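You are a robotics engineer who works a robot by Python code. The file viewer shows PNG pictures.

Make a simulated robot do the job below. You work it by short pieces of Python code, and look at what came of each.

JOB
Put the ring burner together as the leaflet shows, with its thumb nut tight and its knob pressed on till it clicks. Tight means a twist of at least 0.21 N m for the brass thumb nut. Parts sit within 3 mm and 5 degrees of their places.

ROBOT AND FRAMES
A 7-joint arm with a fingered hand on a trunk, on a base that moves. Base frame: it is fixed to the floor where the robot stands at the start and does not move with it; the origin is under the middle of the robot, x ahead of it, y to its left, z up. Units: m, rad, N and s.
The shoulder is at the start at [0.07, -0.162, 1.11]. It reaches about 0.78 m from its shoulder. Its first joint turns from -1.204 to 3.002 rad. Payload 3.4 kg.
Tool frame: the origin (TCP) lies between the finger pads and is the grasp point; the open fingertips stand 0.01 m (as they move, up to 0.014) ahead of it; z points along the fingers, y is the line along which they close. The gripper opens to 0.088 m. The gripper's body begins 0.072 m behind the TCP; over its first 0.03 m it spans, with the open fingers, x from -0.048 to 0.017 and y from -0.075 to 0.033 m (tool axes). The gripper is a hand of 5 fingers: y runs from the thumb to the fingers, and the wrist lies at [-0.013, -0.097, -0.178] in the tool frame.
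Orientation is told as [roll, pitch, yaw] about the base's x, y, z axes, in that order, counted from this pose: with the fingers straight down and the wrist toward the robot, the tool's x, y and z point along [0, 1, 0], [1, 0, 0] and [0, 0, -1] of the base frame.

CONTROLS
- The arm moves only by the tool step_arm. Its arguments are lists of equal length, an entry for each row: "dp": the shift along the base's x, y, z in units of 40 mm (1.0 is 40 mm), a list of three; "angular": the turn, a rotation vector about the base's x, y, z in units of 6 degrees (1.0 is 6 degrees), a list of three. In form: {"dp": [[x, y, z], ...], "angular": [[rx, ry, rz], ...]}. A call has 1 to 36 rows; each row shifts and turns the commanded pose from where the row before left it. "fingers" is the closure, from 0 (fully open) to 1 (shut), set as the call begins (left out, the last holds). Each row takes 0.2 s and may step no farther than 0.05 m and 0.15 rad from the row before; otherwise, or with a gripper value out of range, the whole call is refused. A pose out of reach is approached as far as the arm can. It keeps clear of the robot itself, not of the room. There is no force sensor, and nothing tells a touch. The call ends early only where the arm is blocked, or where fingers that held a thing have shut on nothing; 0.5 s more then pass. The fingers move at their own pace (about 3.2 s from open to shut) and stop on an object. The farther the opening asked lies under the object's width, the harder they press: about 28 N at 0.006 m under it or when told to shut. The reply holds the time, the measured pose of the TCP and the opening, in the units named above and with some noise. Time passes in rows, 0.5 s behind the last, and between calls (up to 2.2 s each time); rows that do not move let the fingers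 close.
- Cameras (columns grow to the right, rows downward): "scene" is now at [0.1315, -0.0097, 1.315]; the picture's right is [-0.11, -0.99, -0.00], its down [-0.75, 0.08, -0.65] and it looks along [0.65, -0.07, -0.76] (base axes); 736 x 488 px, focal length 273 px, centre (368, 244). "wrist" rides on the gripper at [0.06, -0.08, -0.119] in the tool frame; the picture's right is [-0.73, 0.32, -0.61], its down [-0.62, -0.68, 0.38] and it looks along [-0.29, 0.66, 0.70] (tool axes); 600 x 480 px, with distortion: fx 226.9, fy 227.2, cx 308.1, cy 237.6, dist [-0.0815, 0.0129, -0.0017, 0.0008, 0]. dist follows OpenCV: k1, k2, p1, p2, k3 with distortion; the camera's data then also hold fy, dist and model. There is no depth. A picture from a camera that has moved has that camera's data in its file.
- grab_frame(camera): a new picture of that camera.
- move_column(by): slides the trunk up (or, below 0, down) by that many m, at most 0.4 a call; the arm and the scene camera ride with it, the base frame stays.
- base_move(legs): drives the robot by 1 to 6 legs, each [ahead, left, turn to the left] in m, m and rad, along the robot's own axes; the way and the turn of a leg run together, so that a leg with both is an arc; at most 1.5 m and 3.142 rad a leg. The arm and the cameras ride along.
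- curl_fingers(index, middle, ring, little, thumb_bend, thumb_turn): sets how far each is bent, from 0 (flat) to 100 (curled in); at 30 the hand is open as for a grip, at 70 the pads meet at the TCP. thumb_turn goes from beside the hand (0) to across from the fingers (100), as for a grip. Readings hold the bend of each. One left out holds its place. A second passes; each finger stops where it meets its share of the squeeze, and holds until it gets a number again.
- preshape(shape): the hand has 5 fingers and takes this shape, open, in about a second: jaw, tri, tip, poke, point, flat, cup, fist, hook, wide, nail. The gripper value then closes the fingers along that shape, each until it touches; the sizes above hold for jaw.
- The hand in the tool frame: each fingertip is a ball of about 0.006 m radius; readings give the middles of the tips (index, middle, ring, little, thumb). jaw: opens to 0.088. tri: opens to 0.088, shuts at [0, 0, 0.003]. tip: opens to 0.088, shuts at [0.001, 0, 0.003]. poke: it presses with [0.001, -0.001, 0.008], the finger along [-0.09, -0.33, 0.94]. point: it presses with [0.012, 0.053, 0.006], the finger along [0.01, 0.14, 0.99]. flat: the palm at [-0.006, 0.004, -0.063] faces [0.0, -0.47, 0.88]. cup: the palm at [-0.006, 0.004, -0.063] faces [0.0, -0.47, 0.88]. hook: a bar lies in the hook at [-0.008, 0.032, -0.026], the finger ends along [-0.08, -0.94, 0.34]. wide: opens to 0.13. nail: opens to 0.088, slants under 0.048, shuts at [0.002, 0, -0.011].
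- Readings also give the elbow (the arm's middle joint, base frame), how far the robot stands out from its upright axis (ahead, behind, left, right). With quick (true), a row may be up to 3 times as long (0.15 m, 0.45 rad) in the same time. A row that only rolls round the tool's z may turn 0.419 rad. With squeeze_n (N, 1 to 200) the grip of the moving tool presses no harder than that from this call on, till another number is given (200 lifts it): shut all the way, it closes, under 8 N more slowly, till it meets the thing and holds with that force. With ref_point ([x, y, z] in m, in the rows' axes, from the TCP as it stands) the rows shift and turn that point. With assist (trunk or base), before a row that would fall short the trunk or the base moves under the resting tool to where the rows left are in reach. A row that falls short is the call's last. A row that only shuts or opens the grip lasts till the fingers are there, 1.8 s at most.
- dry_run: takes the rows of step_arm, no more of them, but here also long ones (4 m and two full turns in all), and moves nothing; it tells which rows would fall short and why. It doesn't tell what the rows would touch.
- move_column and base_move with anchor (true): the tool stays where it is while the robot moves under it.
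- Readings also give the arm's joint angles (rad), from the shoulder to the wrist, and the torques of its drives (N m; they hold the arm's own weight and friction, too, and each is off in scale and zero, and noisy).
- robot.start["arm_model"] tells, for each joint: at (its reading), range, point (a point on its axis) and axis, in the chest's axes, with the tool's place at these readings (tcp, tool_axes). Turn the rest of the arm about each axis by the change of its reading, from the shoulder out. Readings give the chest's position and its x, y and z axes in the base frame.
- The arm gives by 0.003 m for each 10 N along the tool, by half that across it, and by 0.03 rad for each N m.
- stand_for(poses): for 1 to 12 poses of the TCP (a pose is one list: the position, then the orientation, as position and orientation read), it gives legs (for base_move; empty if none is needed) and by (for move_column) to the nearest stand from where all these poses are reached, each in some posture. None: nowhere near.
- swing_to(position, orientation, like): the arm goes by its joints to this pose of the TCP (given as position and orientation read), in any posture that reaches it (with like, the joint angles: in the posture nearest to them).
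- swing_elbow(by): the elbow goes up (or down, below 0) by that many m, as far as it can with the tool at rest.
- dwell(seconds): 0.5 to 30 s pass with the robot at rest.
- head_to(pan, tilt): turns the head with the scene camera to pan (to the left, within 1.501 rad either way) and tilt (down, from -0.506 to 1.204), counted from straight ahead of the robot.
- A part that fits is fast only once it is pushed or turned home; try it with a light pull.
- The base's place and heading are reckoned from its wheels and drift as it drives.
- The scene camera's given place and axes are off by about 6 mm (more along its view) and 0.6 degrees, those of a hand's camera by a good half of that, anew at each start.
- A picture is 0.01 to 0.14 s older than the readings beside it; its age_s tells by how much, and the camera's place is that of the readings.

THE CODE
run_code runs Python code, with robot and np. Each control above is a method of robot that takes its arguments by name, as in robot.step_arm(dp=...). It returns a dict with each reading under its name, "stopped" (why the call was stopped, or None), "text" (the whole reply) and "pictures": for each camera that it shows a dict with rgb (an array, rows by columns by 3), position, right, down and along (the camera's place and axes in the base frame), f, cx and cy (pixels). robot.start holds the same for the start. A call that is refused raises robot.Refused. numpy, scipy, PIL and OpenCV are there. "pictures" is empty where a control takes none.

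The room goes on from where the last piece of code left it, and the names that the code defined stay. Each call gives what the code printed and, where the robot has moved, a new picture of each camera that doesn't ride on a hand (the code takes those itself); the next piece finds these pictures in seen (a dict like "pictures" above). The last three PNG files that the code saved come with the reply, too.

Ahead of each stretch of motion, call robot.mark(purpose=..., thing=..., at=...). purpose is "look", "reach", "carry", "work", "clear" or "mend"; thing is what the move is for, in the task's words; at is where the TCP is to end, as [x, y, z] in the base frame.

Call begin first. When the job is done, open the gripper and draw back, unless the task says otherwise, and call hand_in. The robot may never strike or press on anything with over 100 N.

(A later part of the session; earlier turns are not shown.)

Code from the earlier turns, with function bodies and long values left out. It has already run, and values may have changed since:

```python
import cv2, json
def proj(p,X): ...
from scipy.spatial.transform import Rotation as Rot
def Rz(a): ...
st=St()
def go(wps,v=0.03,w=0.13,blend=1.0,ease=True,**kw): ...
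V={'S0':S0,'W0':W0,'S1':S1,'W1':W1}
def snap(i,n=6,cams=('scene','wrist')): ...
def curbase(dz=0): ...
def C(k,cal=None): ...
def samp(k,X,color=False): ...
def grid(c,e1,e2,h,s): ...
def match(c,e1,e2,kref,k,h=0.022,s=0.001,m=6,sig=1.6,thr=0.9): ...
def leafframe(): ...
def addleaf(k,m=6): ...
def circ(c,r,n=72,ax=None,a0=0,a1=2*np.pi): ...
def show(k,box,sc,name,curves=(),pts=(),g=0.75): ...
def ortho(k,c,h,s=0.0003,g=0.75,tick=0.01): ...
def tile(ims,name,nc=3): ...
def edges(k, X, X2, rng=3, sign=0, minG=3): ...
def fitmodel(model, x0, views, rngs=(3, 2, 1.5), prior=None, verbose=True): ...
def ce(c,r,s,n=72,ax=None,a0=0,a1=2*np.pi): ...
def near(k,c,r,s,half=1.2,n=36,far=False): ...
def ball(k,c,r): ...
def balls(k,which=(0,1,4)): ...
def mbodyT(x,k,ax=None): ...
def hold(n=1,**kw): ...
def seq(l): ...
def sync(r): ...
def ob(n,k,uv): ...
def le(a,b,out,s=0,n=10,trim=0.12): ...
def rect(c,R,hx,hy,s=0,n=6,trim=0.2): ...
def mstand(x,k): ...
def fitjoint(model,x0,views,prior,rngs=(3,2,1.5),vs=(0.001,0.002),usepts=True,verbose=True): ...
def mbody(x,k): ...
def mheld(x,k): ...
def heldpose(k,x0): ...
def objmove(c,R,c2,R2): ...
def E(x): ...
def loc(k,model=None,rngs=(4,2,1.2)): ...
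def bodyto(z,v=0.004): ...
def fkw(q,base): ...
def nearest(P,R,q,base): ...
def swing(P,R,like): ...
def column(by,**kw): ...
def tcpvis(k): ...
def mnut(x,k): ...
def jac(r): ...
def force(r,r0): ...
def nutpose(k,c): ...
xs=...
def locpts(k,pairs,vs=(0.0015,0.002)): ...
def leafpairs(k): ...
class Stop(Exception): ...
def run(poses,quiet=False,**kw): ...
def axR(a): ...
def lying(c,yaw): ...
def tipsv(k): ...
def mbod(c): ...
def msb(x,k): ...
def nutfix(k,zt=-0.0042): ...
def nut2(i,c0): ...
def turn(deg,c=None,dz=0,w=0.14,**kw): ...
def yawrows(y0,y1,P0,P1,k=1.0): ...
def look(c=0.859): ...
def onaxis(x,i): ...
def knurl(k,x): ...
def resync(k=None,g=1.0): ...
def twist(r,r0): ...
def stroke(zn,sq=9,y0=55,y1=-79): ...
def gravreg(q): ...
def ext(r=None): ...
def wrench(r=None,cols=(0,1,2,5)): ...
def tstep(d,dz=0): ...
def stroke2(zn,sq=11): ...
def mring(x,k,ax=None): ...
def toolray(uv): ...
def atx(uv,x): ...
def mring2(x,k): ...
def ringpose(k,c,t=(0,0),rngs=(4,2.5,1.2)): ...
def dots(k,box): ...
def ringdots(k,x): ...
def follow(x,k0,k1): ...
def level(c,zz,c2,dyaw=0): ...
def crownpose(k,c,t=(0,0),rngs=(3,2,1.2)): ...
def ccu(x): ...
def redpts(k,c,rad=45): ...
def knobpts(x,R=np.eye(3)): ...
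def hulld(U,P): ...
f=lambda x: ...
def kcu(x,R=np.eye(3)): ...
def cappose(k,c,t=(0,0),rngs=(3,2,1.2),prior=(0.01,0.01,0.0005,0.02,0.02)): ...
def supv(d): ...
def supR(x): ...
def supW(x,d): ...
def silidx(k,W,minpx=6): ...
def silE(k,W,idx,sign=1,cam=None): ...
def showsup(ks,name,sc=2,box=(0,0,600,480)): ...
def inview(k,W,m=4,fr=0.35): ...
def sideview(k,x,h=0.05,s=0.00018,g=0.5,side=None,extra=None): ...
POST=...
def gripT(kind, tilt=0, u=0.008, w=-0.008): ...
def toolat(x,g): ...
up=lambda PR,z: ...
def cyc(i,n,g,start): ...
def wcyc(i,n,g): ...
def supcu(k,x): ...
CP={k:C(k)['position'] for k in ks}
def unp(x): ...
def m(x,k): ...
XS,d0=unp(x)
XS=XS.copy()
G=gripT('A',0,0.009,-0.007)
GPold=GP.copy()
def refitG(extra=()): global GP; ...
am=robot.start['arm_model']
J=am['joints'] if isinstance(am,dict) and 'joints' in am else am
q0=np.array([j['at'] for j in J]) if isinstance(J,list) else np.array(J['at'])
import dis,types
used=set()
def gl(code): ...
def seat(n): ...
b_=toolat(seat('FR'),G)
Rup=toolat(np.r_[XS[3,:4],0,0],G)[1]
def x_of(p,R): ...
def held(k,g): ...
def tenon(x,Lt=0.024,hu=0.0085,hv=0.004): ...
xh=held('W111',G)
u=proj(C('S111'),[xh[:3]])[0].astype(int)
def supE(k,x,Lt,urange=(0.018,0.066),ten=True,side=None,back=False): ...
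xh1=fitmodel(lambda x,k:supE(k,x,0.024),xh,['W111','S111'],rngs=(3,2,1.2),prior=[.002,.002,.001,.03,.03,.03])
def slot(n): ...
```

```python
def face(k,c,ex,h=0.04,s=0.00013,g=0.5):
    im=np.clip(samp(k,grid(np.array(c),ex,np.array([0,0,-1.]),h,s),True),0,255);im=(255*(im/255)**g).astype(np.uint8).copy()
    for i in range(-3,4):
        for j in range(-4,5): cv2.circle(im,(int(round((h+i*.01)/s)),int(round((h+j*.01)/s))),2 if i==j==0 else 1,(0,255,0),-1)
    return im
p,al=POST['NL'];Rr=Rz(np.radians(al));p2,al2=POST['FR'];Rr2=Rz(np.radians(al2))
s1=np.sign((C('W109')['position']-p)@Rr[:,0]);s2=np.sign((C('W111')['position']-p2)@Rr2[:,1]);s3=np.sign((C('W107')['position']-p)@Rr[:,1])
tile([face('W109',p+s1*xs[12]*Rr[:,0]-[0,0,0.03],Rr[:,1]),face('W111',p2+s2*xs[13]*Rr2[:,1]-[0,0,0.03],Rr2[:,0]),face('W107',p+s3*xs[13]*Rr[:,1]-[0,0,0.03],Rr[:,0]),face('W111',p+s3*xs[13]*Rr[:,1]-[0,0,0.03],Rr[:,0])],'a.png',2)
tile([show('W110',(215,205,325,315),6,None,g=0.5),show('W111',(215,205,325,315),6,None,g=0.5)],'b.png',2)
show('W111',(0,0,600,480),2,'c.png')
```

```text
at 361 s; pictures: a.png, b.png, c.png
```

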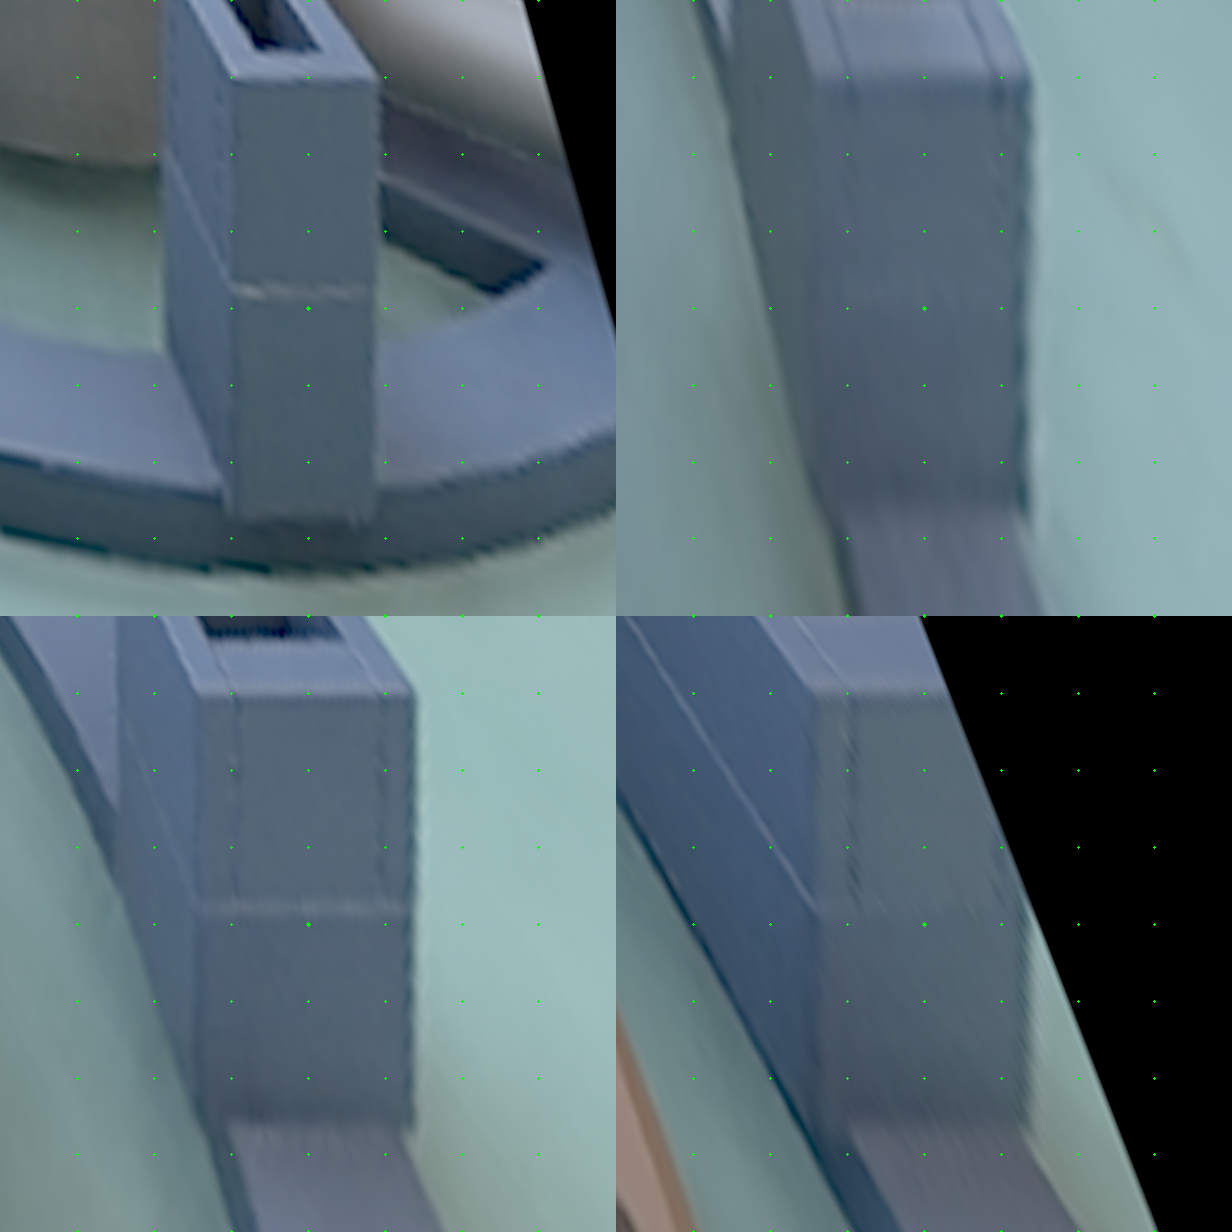

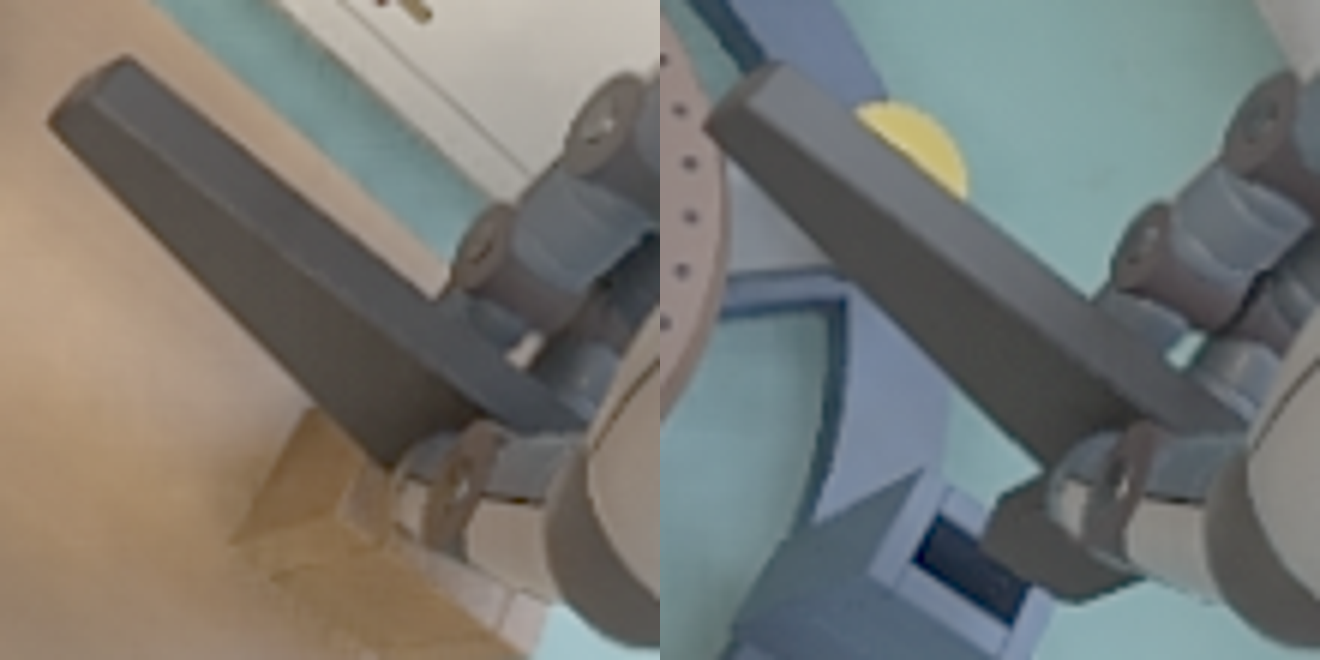

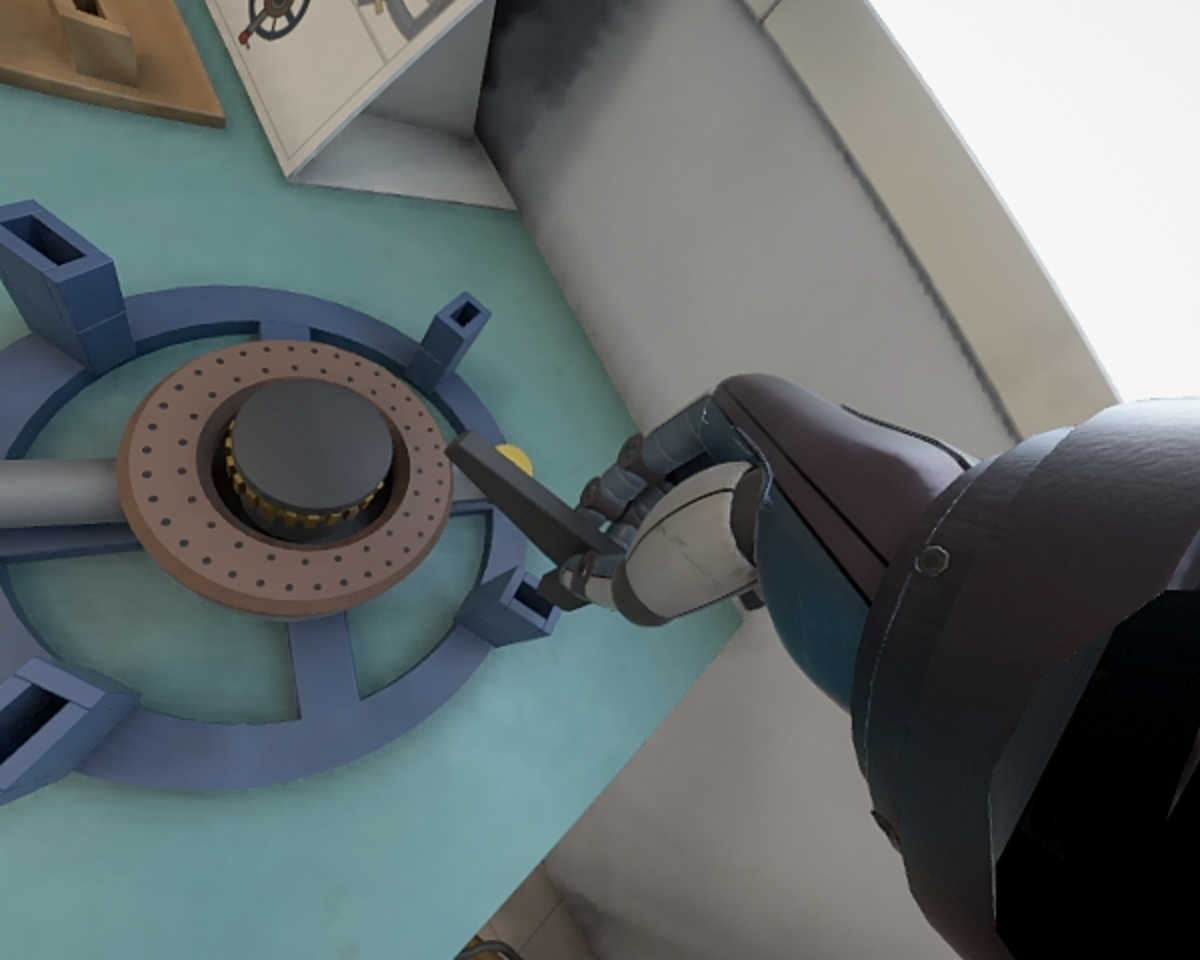

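```python
def tenE(k,x,Lt,hu=0.0085,uc=0.0003,wr=None):
    R=supR(x);Wp=lambda p:x[:3]+R@np.array(p);h=d0[1];cam=R.T@(CP[k]-x[:3]);s=np.sign(cam[1]);su=np.sign(cam[0]);hv=0.0038;hu=hu-0.0002
    w0,w1=wr or (-0.033,-0.041)
    e=[le(Wp([uc-su*hu,s*hv,w0]),Wp([uc-su*hu,s*hv,w1]),R@[-su,s,0],0,8,0),le(Wp([uc+su*hu,-s*hv,-0.039 if k[0]=='W' else w0]),Wp([uc+su*hu,-s*hv,-0.044]),R@[su,-s,0],0,8,0)]
    e.append(le(Wp([-0.006,s*0.0035,-h-Lt]),Wp([0.006,s*0.0035,-h-Lt]),R@[0,s,-1],0,8,0))
    e.append(le(Wp([uc+su*(hu-.0003),-0.003,-h-Lt]),Wp([uc+su*(hu-.0003),0.003,-h-Lt]),R@[su,0,-1],0,6,0))
    return e
tipof=lambda x,Lt=0.025:x[:3]+supR(x)@[0.0003,0,-d0[1]-Lt]
for views in (['W111','S111'],['W111']):
    y=fitmodel(lambda x,k:supE(k,x,0)+tenE(k,x,x[6]),np.r_[xh1[:4],0.05,0,0.025],views,rngs=(2.5,2,1.2),prior=[.002,.002,.001,.03,.05,.03,.004])
    print(y[:3],np.degrees(y[3:6]),y[6],'tip',tipof(y,y[6]),'in slot frame',supR(seat('FR')).T@(tipof(y,y[6])-POST['FR'][0]))
    if len(views)==2: xh2=y
cu=lambda k,x:[np.vstack([e[0] for e in supE(k,x,0)]),np.vstack([e[0] for e in tenE(k,x,x[6])])]
show('W111',(210,200,330,330),9,'b.png',cu('W111',xh2)+[slot('FR')],g=0.55)
show('S111',(u[0]-30,u[1]-20,u[0]+20,u[1]+40),16,'c.png',cu('S111',xh2)+[slot('FR')],g=0.55)
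```

```text
{'W111': (78, 0.16), 'S111': (63, 0.2)}
[ 0.7131 -0.3967  0.9532] [121.506    1.8322   1.0218] 0.02621338281453357 tip [ 0.7121 -0.398   0.9036] in slot frame [0.     0.0009 0.0171]
{'W111': (76, 0.15)}
[ 0.7132 -0.3966  0.953 ] [121.2535   1.68     1.4869] 0.02682291976045776 tip [ 0.7125 -0.3982  0.9029] in slot frame [-0.0003  0.0007  0.0164]
at 361 s; pictures: b.png, c.png
```

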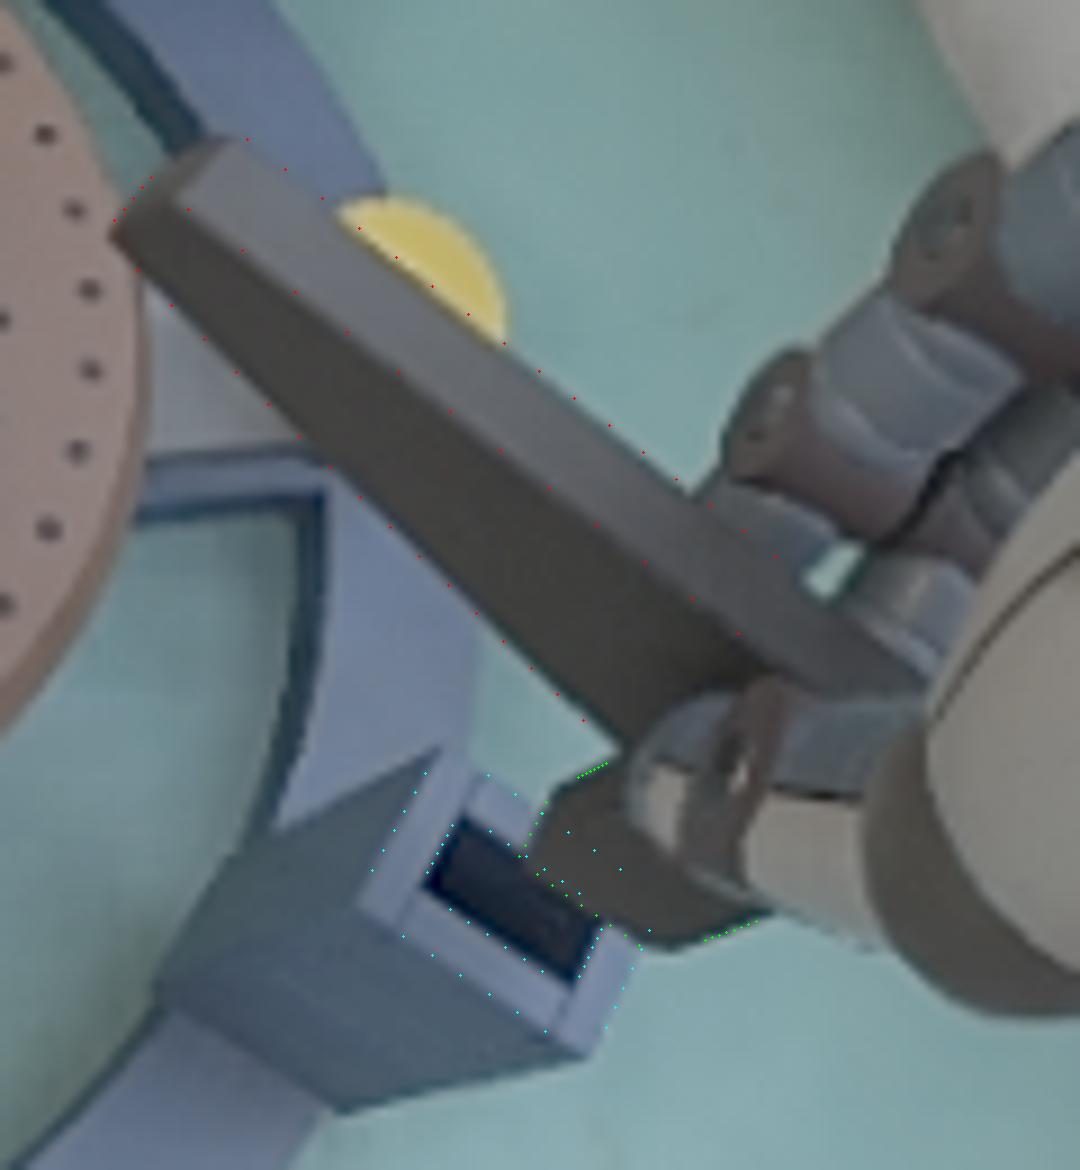

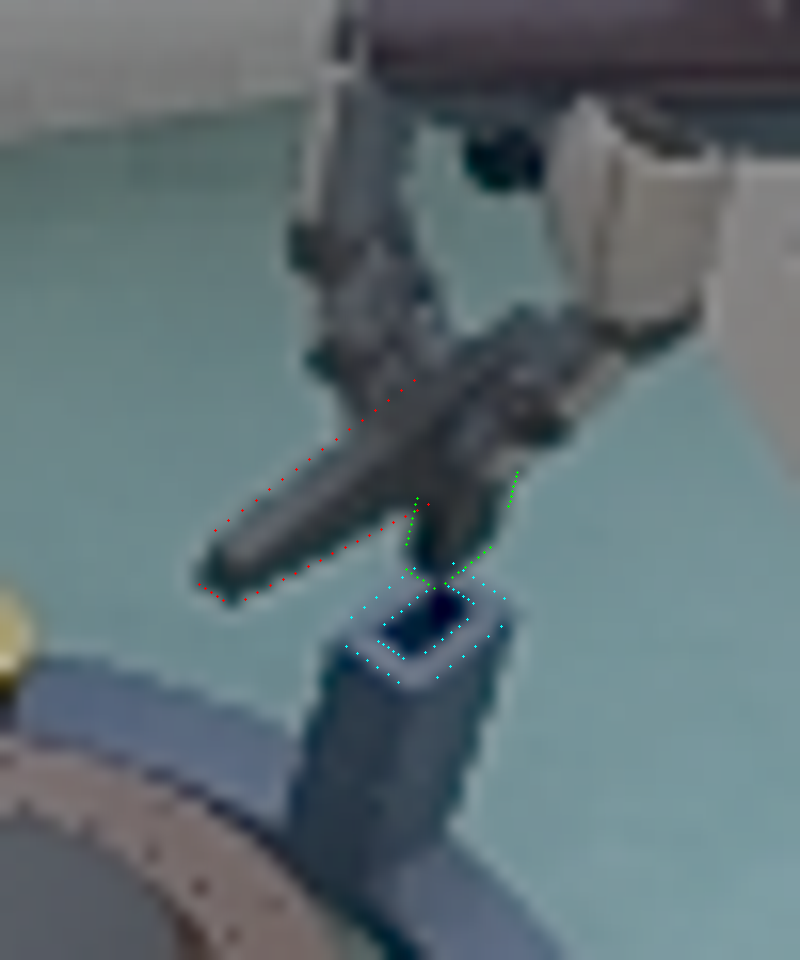

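```python
LT=0.0263
def grip_of(k,x): P,R=tcpvis(k);Rs=supR(x);return Rs.T@(P-x[:3]),Rs.T@R
def aim(x,n,h,off=(0,0),g=1.0):
    Rs=supR(seat(n));return objmove(tipof(x,LT),supR(x),POST[n][0]+Rs@[off[0],off[1],h],Rs)
def slotoff(k,n):
    p,a=POST[n];Rs=supR(seat(n))
    return fitmodel(lambda x,k:rect(p+Rs@[x[0],x[1],0],Rs,xs[10],xs[11],1)+rect(p+Rs@[x[0],x[1],0],Rs,xs[12],xs[13],0),[0,0],[k],rngs=(1.5,1.0),prior=[.001,.001],verbose=False)
def rep(k,x,n):
    Rs=supR(seat(n));print('tip mm',np.round(Rs.T@(tipof(x,LT)-POST[n][0])*1000,1),'top mm',np.round(Rs.T@(x[:3]-seat(n)[:3])*1000,1),'deg',np.round(np.degrees(Rot.from_matrix(Rs.T@supR(x)).as_rotvec()),1),'slot seen at',np.round(slotoff(k,n)*1000,1),'F',wrench())
Gh=grip_of('W111',xh2);print(Gh[0],slotoff('W111','FR'))
go([aim(xh2,'FR',0.0025,(0.0003,0))],v=0.006)
snap(112);loc('W112');loc('S112');xh=held('W112',Gh);rep('W112',xh,'FR')
for k in('W112','S112'): CP[k]=C(k)['position']
show('W112',(210,200,330,330),9,'b.png',cu('W112',np.r_[xh,LT])+[slot('FR')],g=0.55)
```

```text
[ 0.009  -0.0015 -0.0081] [-0.     -0.0001]
t 362.4 P [0.7098, -0.3912, 0.9298] err mm [ 1.9 -0.6 -0.3] ori [ 1.  -1.6 31.5] w 0.0043 stop None
W112 185 0.19 [-1.   1.3  0.3 -0.4  0.7 -0.5]
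S112 242 0.18 [-0.2 -0.   0.2  0.1 -0.3  0.7]
tip mm [-0.8  1.   1.6] top mm [-1.4  0.9 28.2] deg [ 0.1 -0.3 -0.3] slot seen at [ 0. -0.] F [ 0.05 -0.53 -0.5   0.04]
at 362 s; pictures: scene, b.png
```

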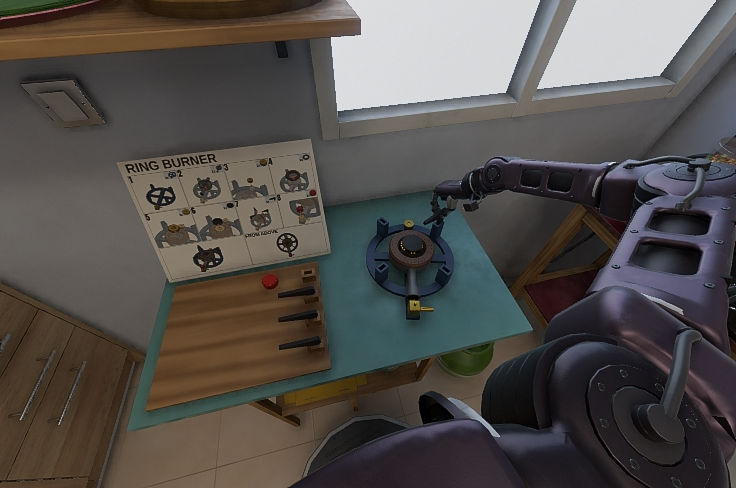

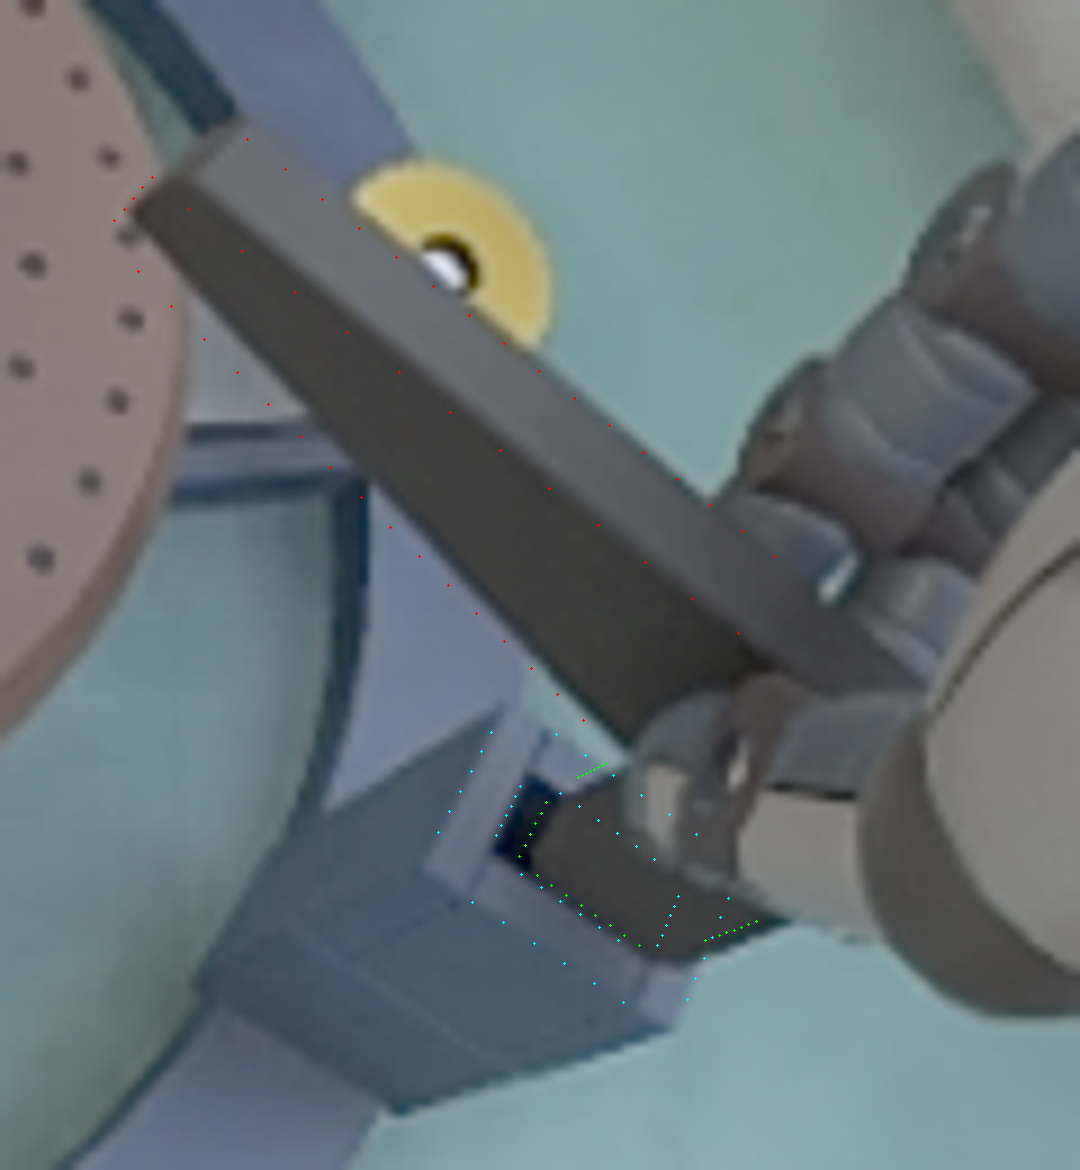

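```python
print(V['W111']['r']['fingertips'],V['W111']['r']['bend'],'\n',st.r['fingertips'],st.r['bend'])
def suppose(i,x0,views='WS',ten=True,rngs=(4,3,2,1.2),prior=(.002,.002,.001,.03,.05,.03)):
    ks=[v+str(i) for v in views]
    for k in ks: CP[k]=C(k)['position']
    return fitmodel(lambda x,k:supE(k,x,0)+(tenE(k,x,LT) if ten else []),x0[:6],ks,rngs=rngs,prior=prior)
for vw in ('WS','W'):
    xh3=suppose(112,xh,vw);rep('W112',xh3,'FR')
show('W112',(210,200,330,330),9,'b.png',cu('W112',np.r_[xh3,LT])+[slot('FR')],g=0.55)
show('S112',(u[0]-30,u[1]-20,u[0]+20,u[1]+40),16,'c.png',cu('S112',np.r_[xh3,LT])+[slot('FR')],g=0.55)
```

```text
[[0.0077, 0.0076, 0.003], [-0.0076, 0.007, 0.0028], [-0.0211, -0.0049, -0.0539], [-0.031, -0.0059, -0.0576], [0.0007, -0.009, 0.0025]] [69.0, 69.0, 100.0, 100.0, 67.0, 100.0] 
 [[0.0059, 0.0072, 0.0025], [-0.0076, 0.007, 0.0028], [-0.0224, -0.0036, -0.0549], [-0.0306, -0.0057, -0.0591], [0.0012, -0.0091, 0.0017]] [69.0, 70.0, 100.0, 100.0, 67.0, 100.0]
{'W112': (74, 0.2), 'S112': (55, 0.19)}
tip mm [-2.1  1.5  1.2] top mm [-1.4  1.2 27.9] deg [ 0.3  1.1 -3.8] slot seen at [ 0. -0.] F [ 0.05 -0.53 -0.5   0.04]
{'W112': (68, 0.13)}
tip mm [-2.4  1.   0.2] top mm [-1.2  0.3 26.9] deg [ 0.7  1.8 -4.2] slot seen at [ 0. -0.] F [ 0.05 -0.53 -0.5   0.04]
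at 362 s; pictures: b.png, c.png
```

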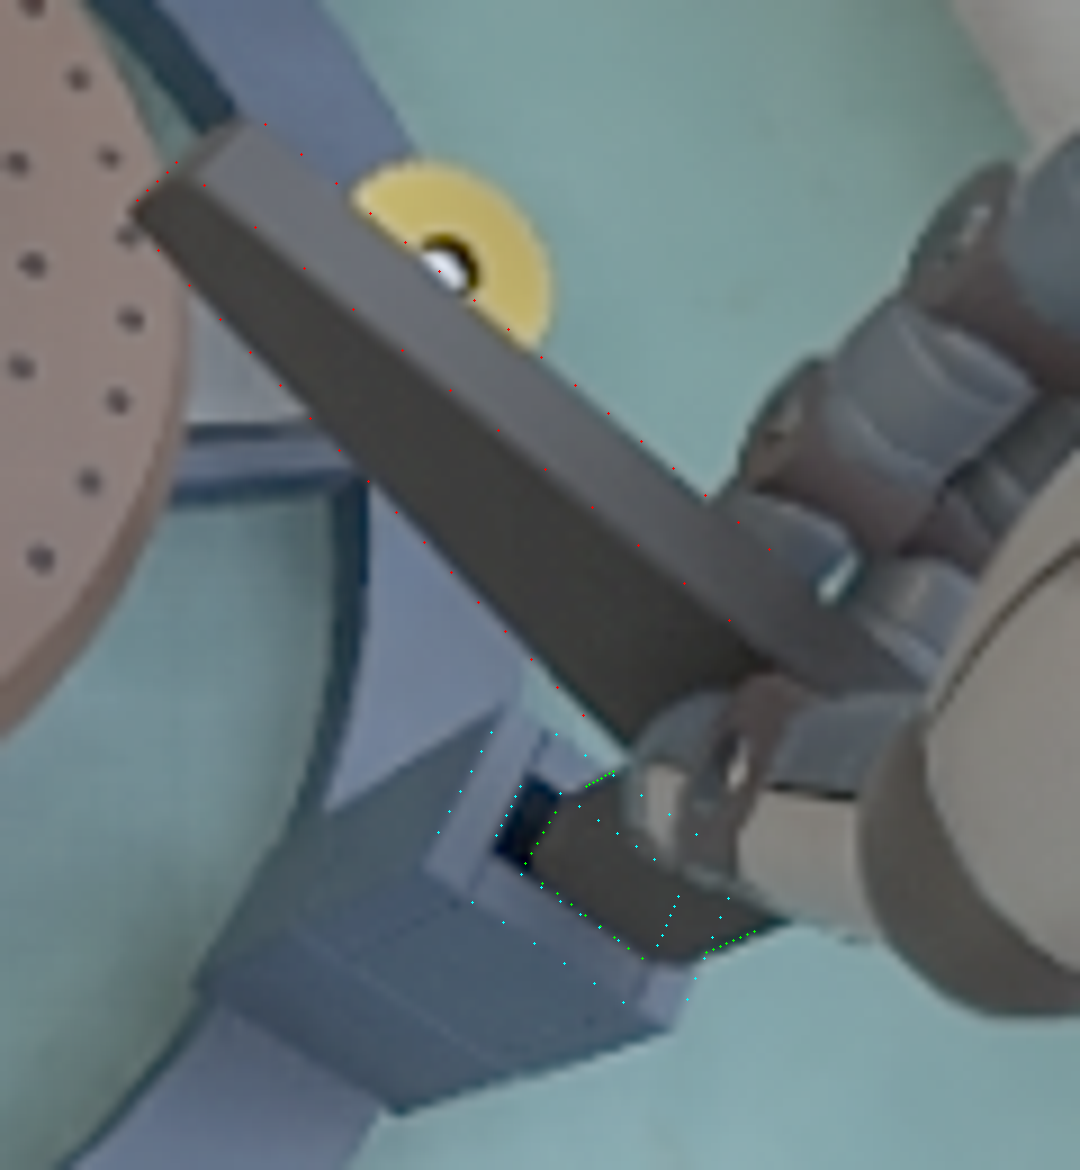

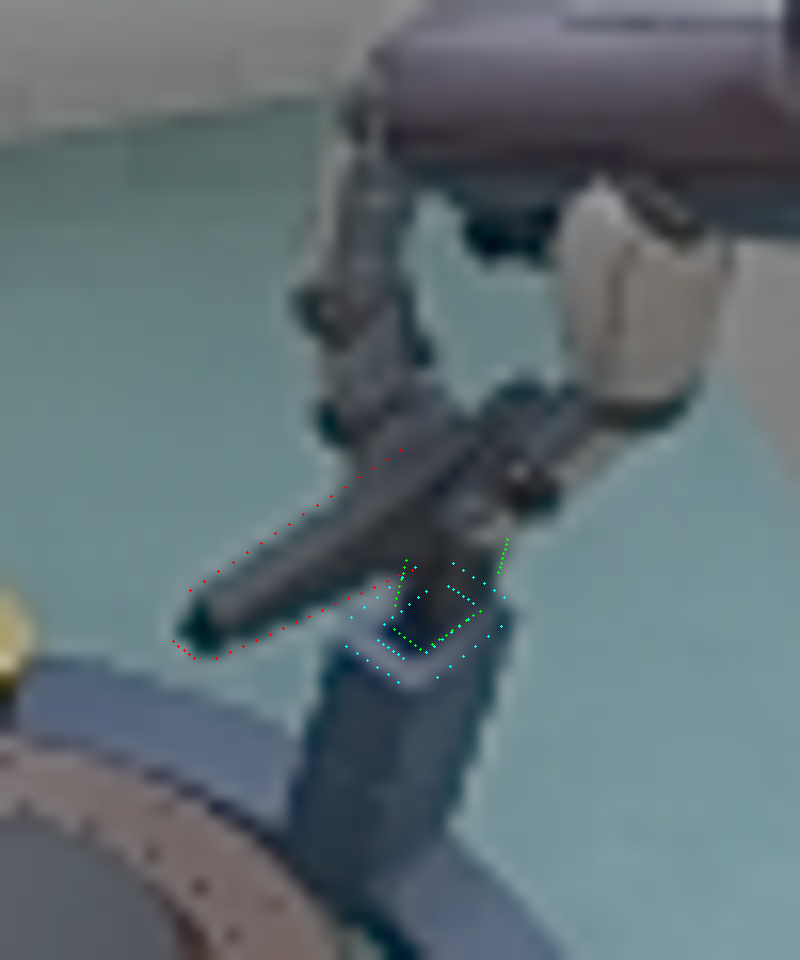

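```python
xa=(suppose(112,xh,'WS')+suppose(112,xh,'W'))/2;Gh=grip_of('W112',xa)
go([aim(xa,'FR',0.0015,(-0.0002,0.0002))],v=0.002,w=0.04)
snap(113);loc('W113');loc('S113');xh=held('W113',Gh);rep('W113',xh,'FR');print(st.r['fingertips'])
for vw in ('WS','W'):
    xh3=suppose(113,xh,vw);rep('W113',xh3,'FR')
show('W113',(210,200,330,330),9,'b.png',cu('W113',np.r_[xh3,LT])+[slot('FR')],g=0.55)
```

```text
{'W112': (74, 0.2), 'S112': (55, 0.19)}
{'W112': (68, 0.13)}
t 363.2 P [0.7087, -0.39, 0.9301] err mm [ 1.4 -0.2 -1. ] ori [ 2.3 -2.3 36. ] w 0.0031 stop None
W113 224 0.16 [ 0.3 -0.4 -0.8 -3.  -1.   3.5]
S113 246 0.18 [-0.3 -0.1 -0.3 -0.1 -0.3  0.5]
tip mm [ 0.2 -0.2  2.2] top mm [-0.1 -0.1 28.9] deg [-0.2  0.   0.2] slot seen at [ 0.  -0.1] F [-1.3  -1.04  0.66 -0.02]
[[0.0075, 0.0072, 0.0034], [-0.0068, 0.0068, 0.0029], [-0.0224, -0.0036, -0.0549], [-0.0306, -0.0057, -0.0591], [0.0004, -0.0093, 0.0018]]
{'W113': (60, 0.2), 'S113': (49, 0.25)}
tip mm [2.2 1.3 0.9] top mm [-0.3 -1.3 27.4] deg [ 2.9 -2.7  4.2] slot seen at [ 0.  -0.1] F [-1.3  -1.04  0.66 -0.02]
{'W113': (62, 0.15)}
tip mm [2.4 1.5 1.4] top mm [-0.4 -1.1 27.9] deg [ 3.  -3.   4.8] slot seen at [ 0.  -0.1] F [-1.3  -1.04  0.66 -0.02]
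at 363 s; pictures: scene, b.png
```

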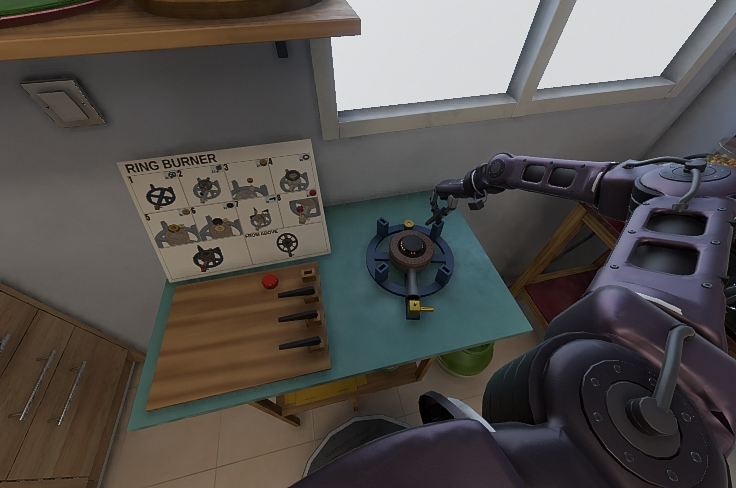

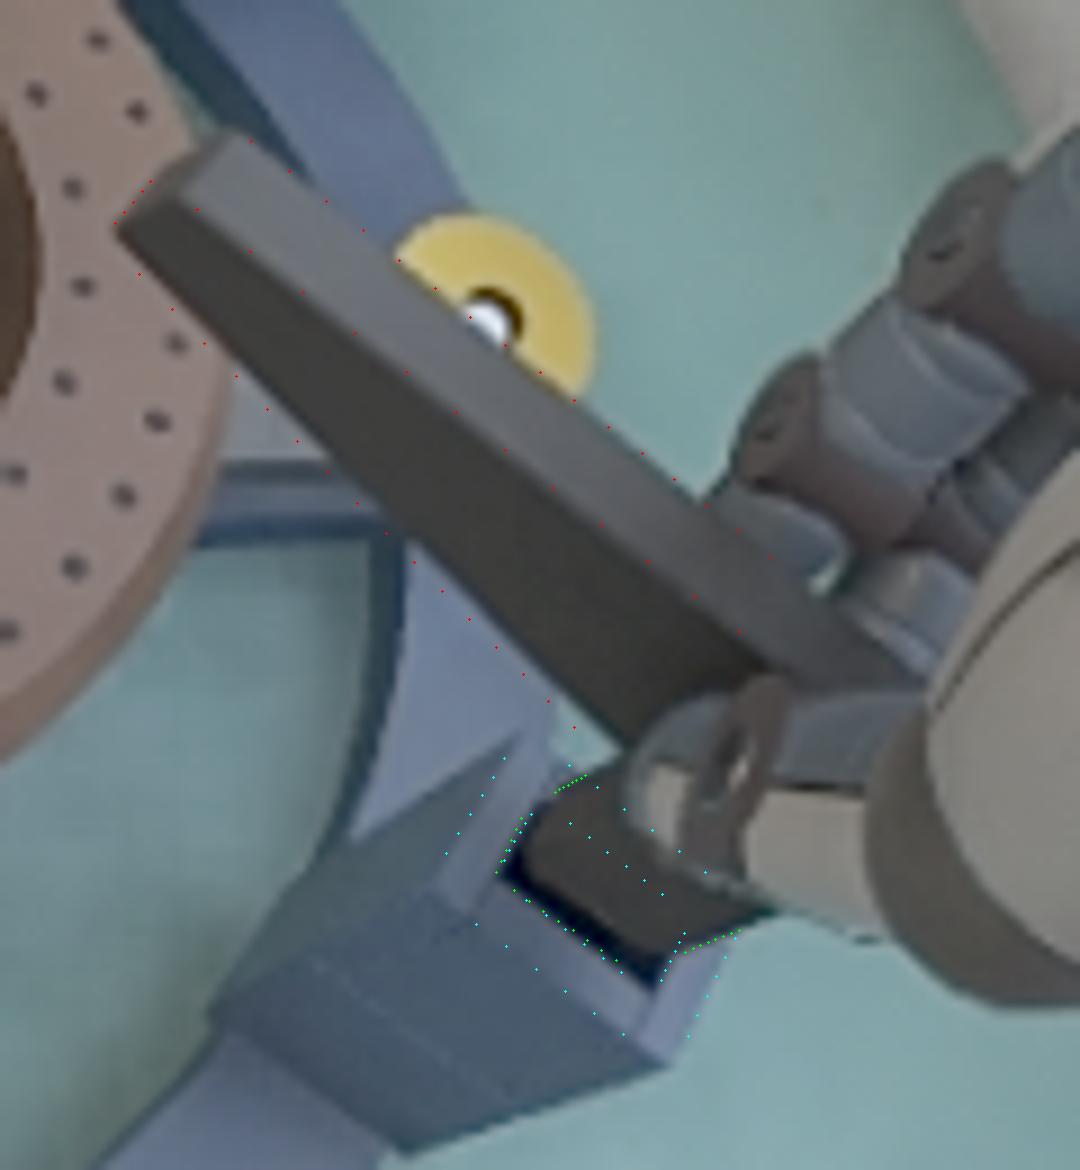

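```python
Gh=grip_of('W111',xh2);xh=held('W113',Gh);rep('W113',xh,'FR')
for vw in ('WS','W'):
    xh3=suppose(113,xh,vw,rngs=(1.0,0.8));rep('W113',xh3,'FR')
xh4=suppose(113,xh,'WS',ten=False,rngs=(1.5,1.0),prior=(.001,.001,.0005,.03,.01,.01));rep('W113',xh4,'FR')
tile([show(k,(215,205,325,315),4.2,None,g=0.5) for k in ('W111','W112','W113')],'a.png',3)
show('W113',(250,270,310,330),16,'b.png',cu('W113',np.r_[xh3,LT])+[slot('FR')],g=0.5)
show('S113',(u[0]-30,u[1]-20,u[0]+20,u[1]+40),16,'c.png',cu('S113',np.r_[xh3,LT])+[slot('FR')],g=0.55)
```

```text
tip mm [ 1.6 -0.3  3.1] top mm [-0.2  0.1 29.7] deg [-0.6 -1.7  3.9] slot seen at [ 0.  -0.1] F [-1.3  -1.04  0.66 -0.02]
{'W113': (64, 0.14), 'S113': (51, 0.21)}
tip mm [ 1.5 -0.7  2. ] top mm [-0.4 -0.4 28.6] deg [-0.4 -1.8  3.2] slot seen at [ 0.  -0.1] F [-1.3  -1.04  0.66 -0.02]
{'W113': (69, 0.17)}
tip mm [ 0.4 -1.   1.4] top mm [ 0.1 -0.9 28. ] deg [-0.1 -0.   2.1] slot seen at [ 0.  -0.1] F [-1.3  -1.04  0.66 -0.02]
{'W113': (47, 0.17), 'S113': (31, 0.19)}
tip mm [ 1.7 -1.8  1.8] top mm [-0.3 -0.6 28.5] deg [-1.5 -2.   3.5] slot seen at [ 0.  -0.1] F [-1.3  -1.04  0.66 -0.02]
at 363 s; pictures: a.png, b.png, c.png
```

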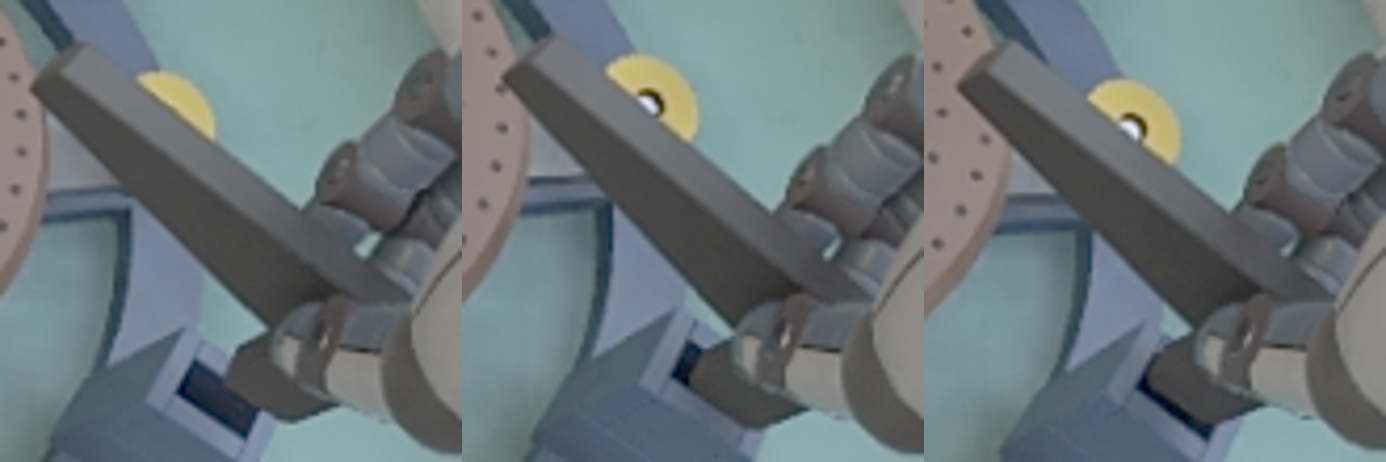

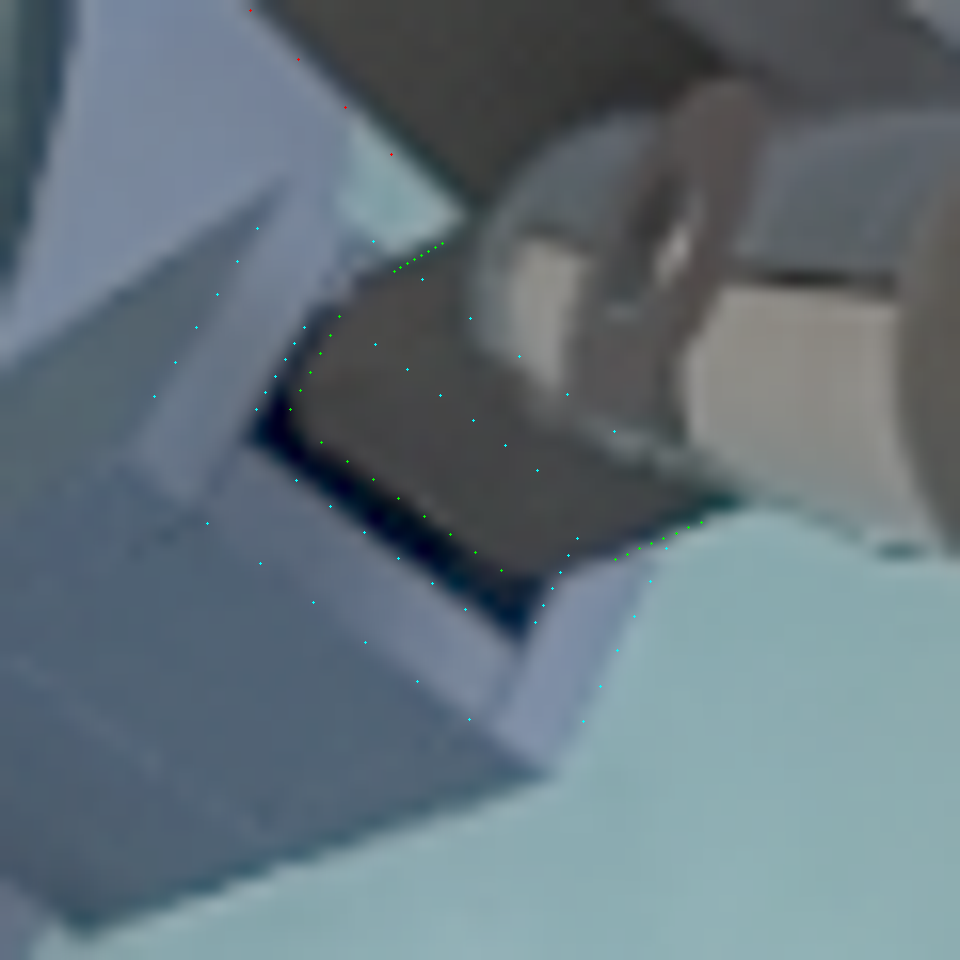

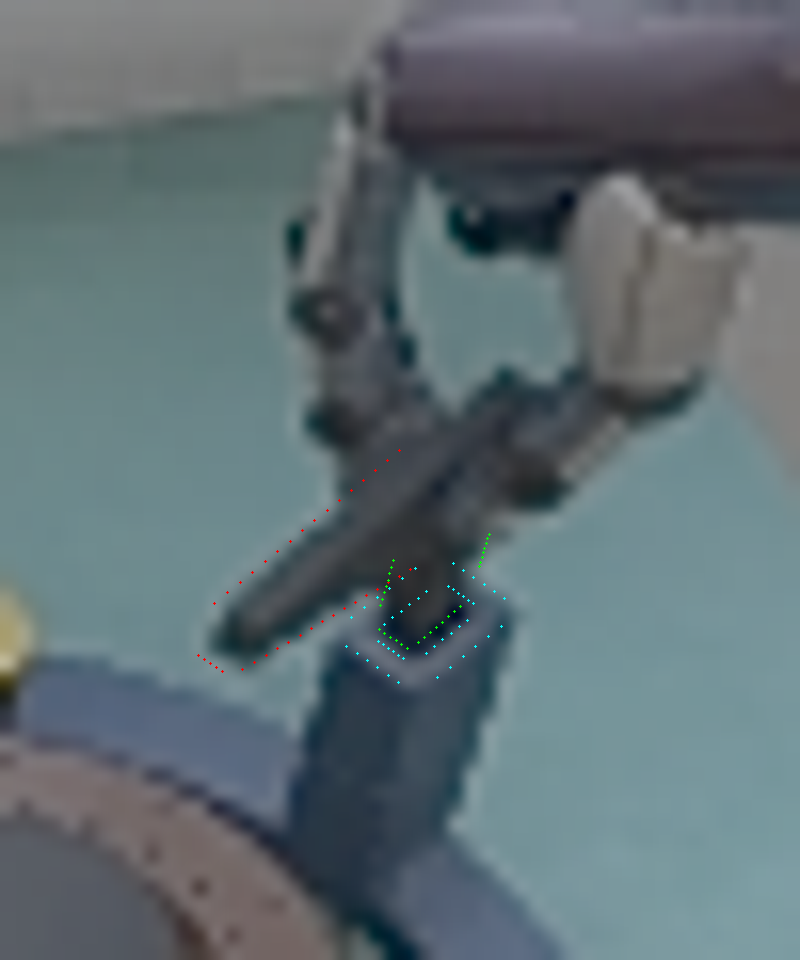

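```python
xa=(suppose(113,xh,'WS',rngs=(1.0,0.8))+suppose(113,xh,'W',rngs=(1.0,0.8)))/2;Gh=grip_of('W113',xa)
t1=aim(xa,'FR',0.001,(0.0003,-0.0001));t2=aim(xa,'FR',-0.006,(0.0003,-0.0001))
go([t1,t2],v=0.0025,w=0.03,blend=0)
snap(114);loc('W114');loc('S114');xh=held('W114',Gh);rep('W114',xh,'FR');print(st.r['fingertips'])
xh4=suppose(114,xh,'WS',ten=False,rngs=(3,1.5,1.0),prior=(.001,.001,.0005,.03,.01,.01));rep('W114',xh4,'FR')
show('W114',(210,200,330,330),9,'b.png',cu('W114',np.r_[xh,LT])+[slot('FR')],g=0.55)
```

```text
{'W113': (64, 0.14), 'S113': (51, 0.21)}
{'W113': (69, 0.17)}
t 364.7 P [0.7093, -0.3907, 0.9222] err mm [ 2.1 -0.9 -1.1] ori [ 1.7 -2.3 33.2] w 0.0027 stop None
W114 200 0.18 [ 1.4 -0.8 -0.6 -1.2  0.4  1. ]
S114 246 0.17 [-0.2  0.   0.4  0.1 -0.2  0.8]
tip mm [ 0.4 -0.2 -6.7] top mm [ 0.1 -0.  20. ] deg [-0.2 -0.   0.1] slot seen at [ 0.  -0.1] F [-1.94 -1.23  1.59 -0.  ]
[[0.0075, 0.0072, 0.0034], [-0.0068, 0.0068, 0.0029], [-0.0224, -0.0036, -0.0549], [-0.0306, -0.0057, -0.0591], [0.0, -0.0084, 0.0019]]
{'W114': (47, 0.1), 'S114': (33, 0.21)}
tip mm [ 1.3 -0.6 -6.7] top mm [ 0.  -0.3 20. ] deg [-0.4 -1.1  1.4] slot seen at [ 0.  -0.1] F [-1.94 -1.23  1.59 -0.  ]
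at 365 s; pictures: scene, b.png
```

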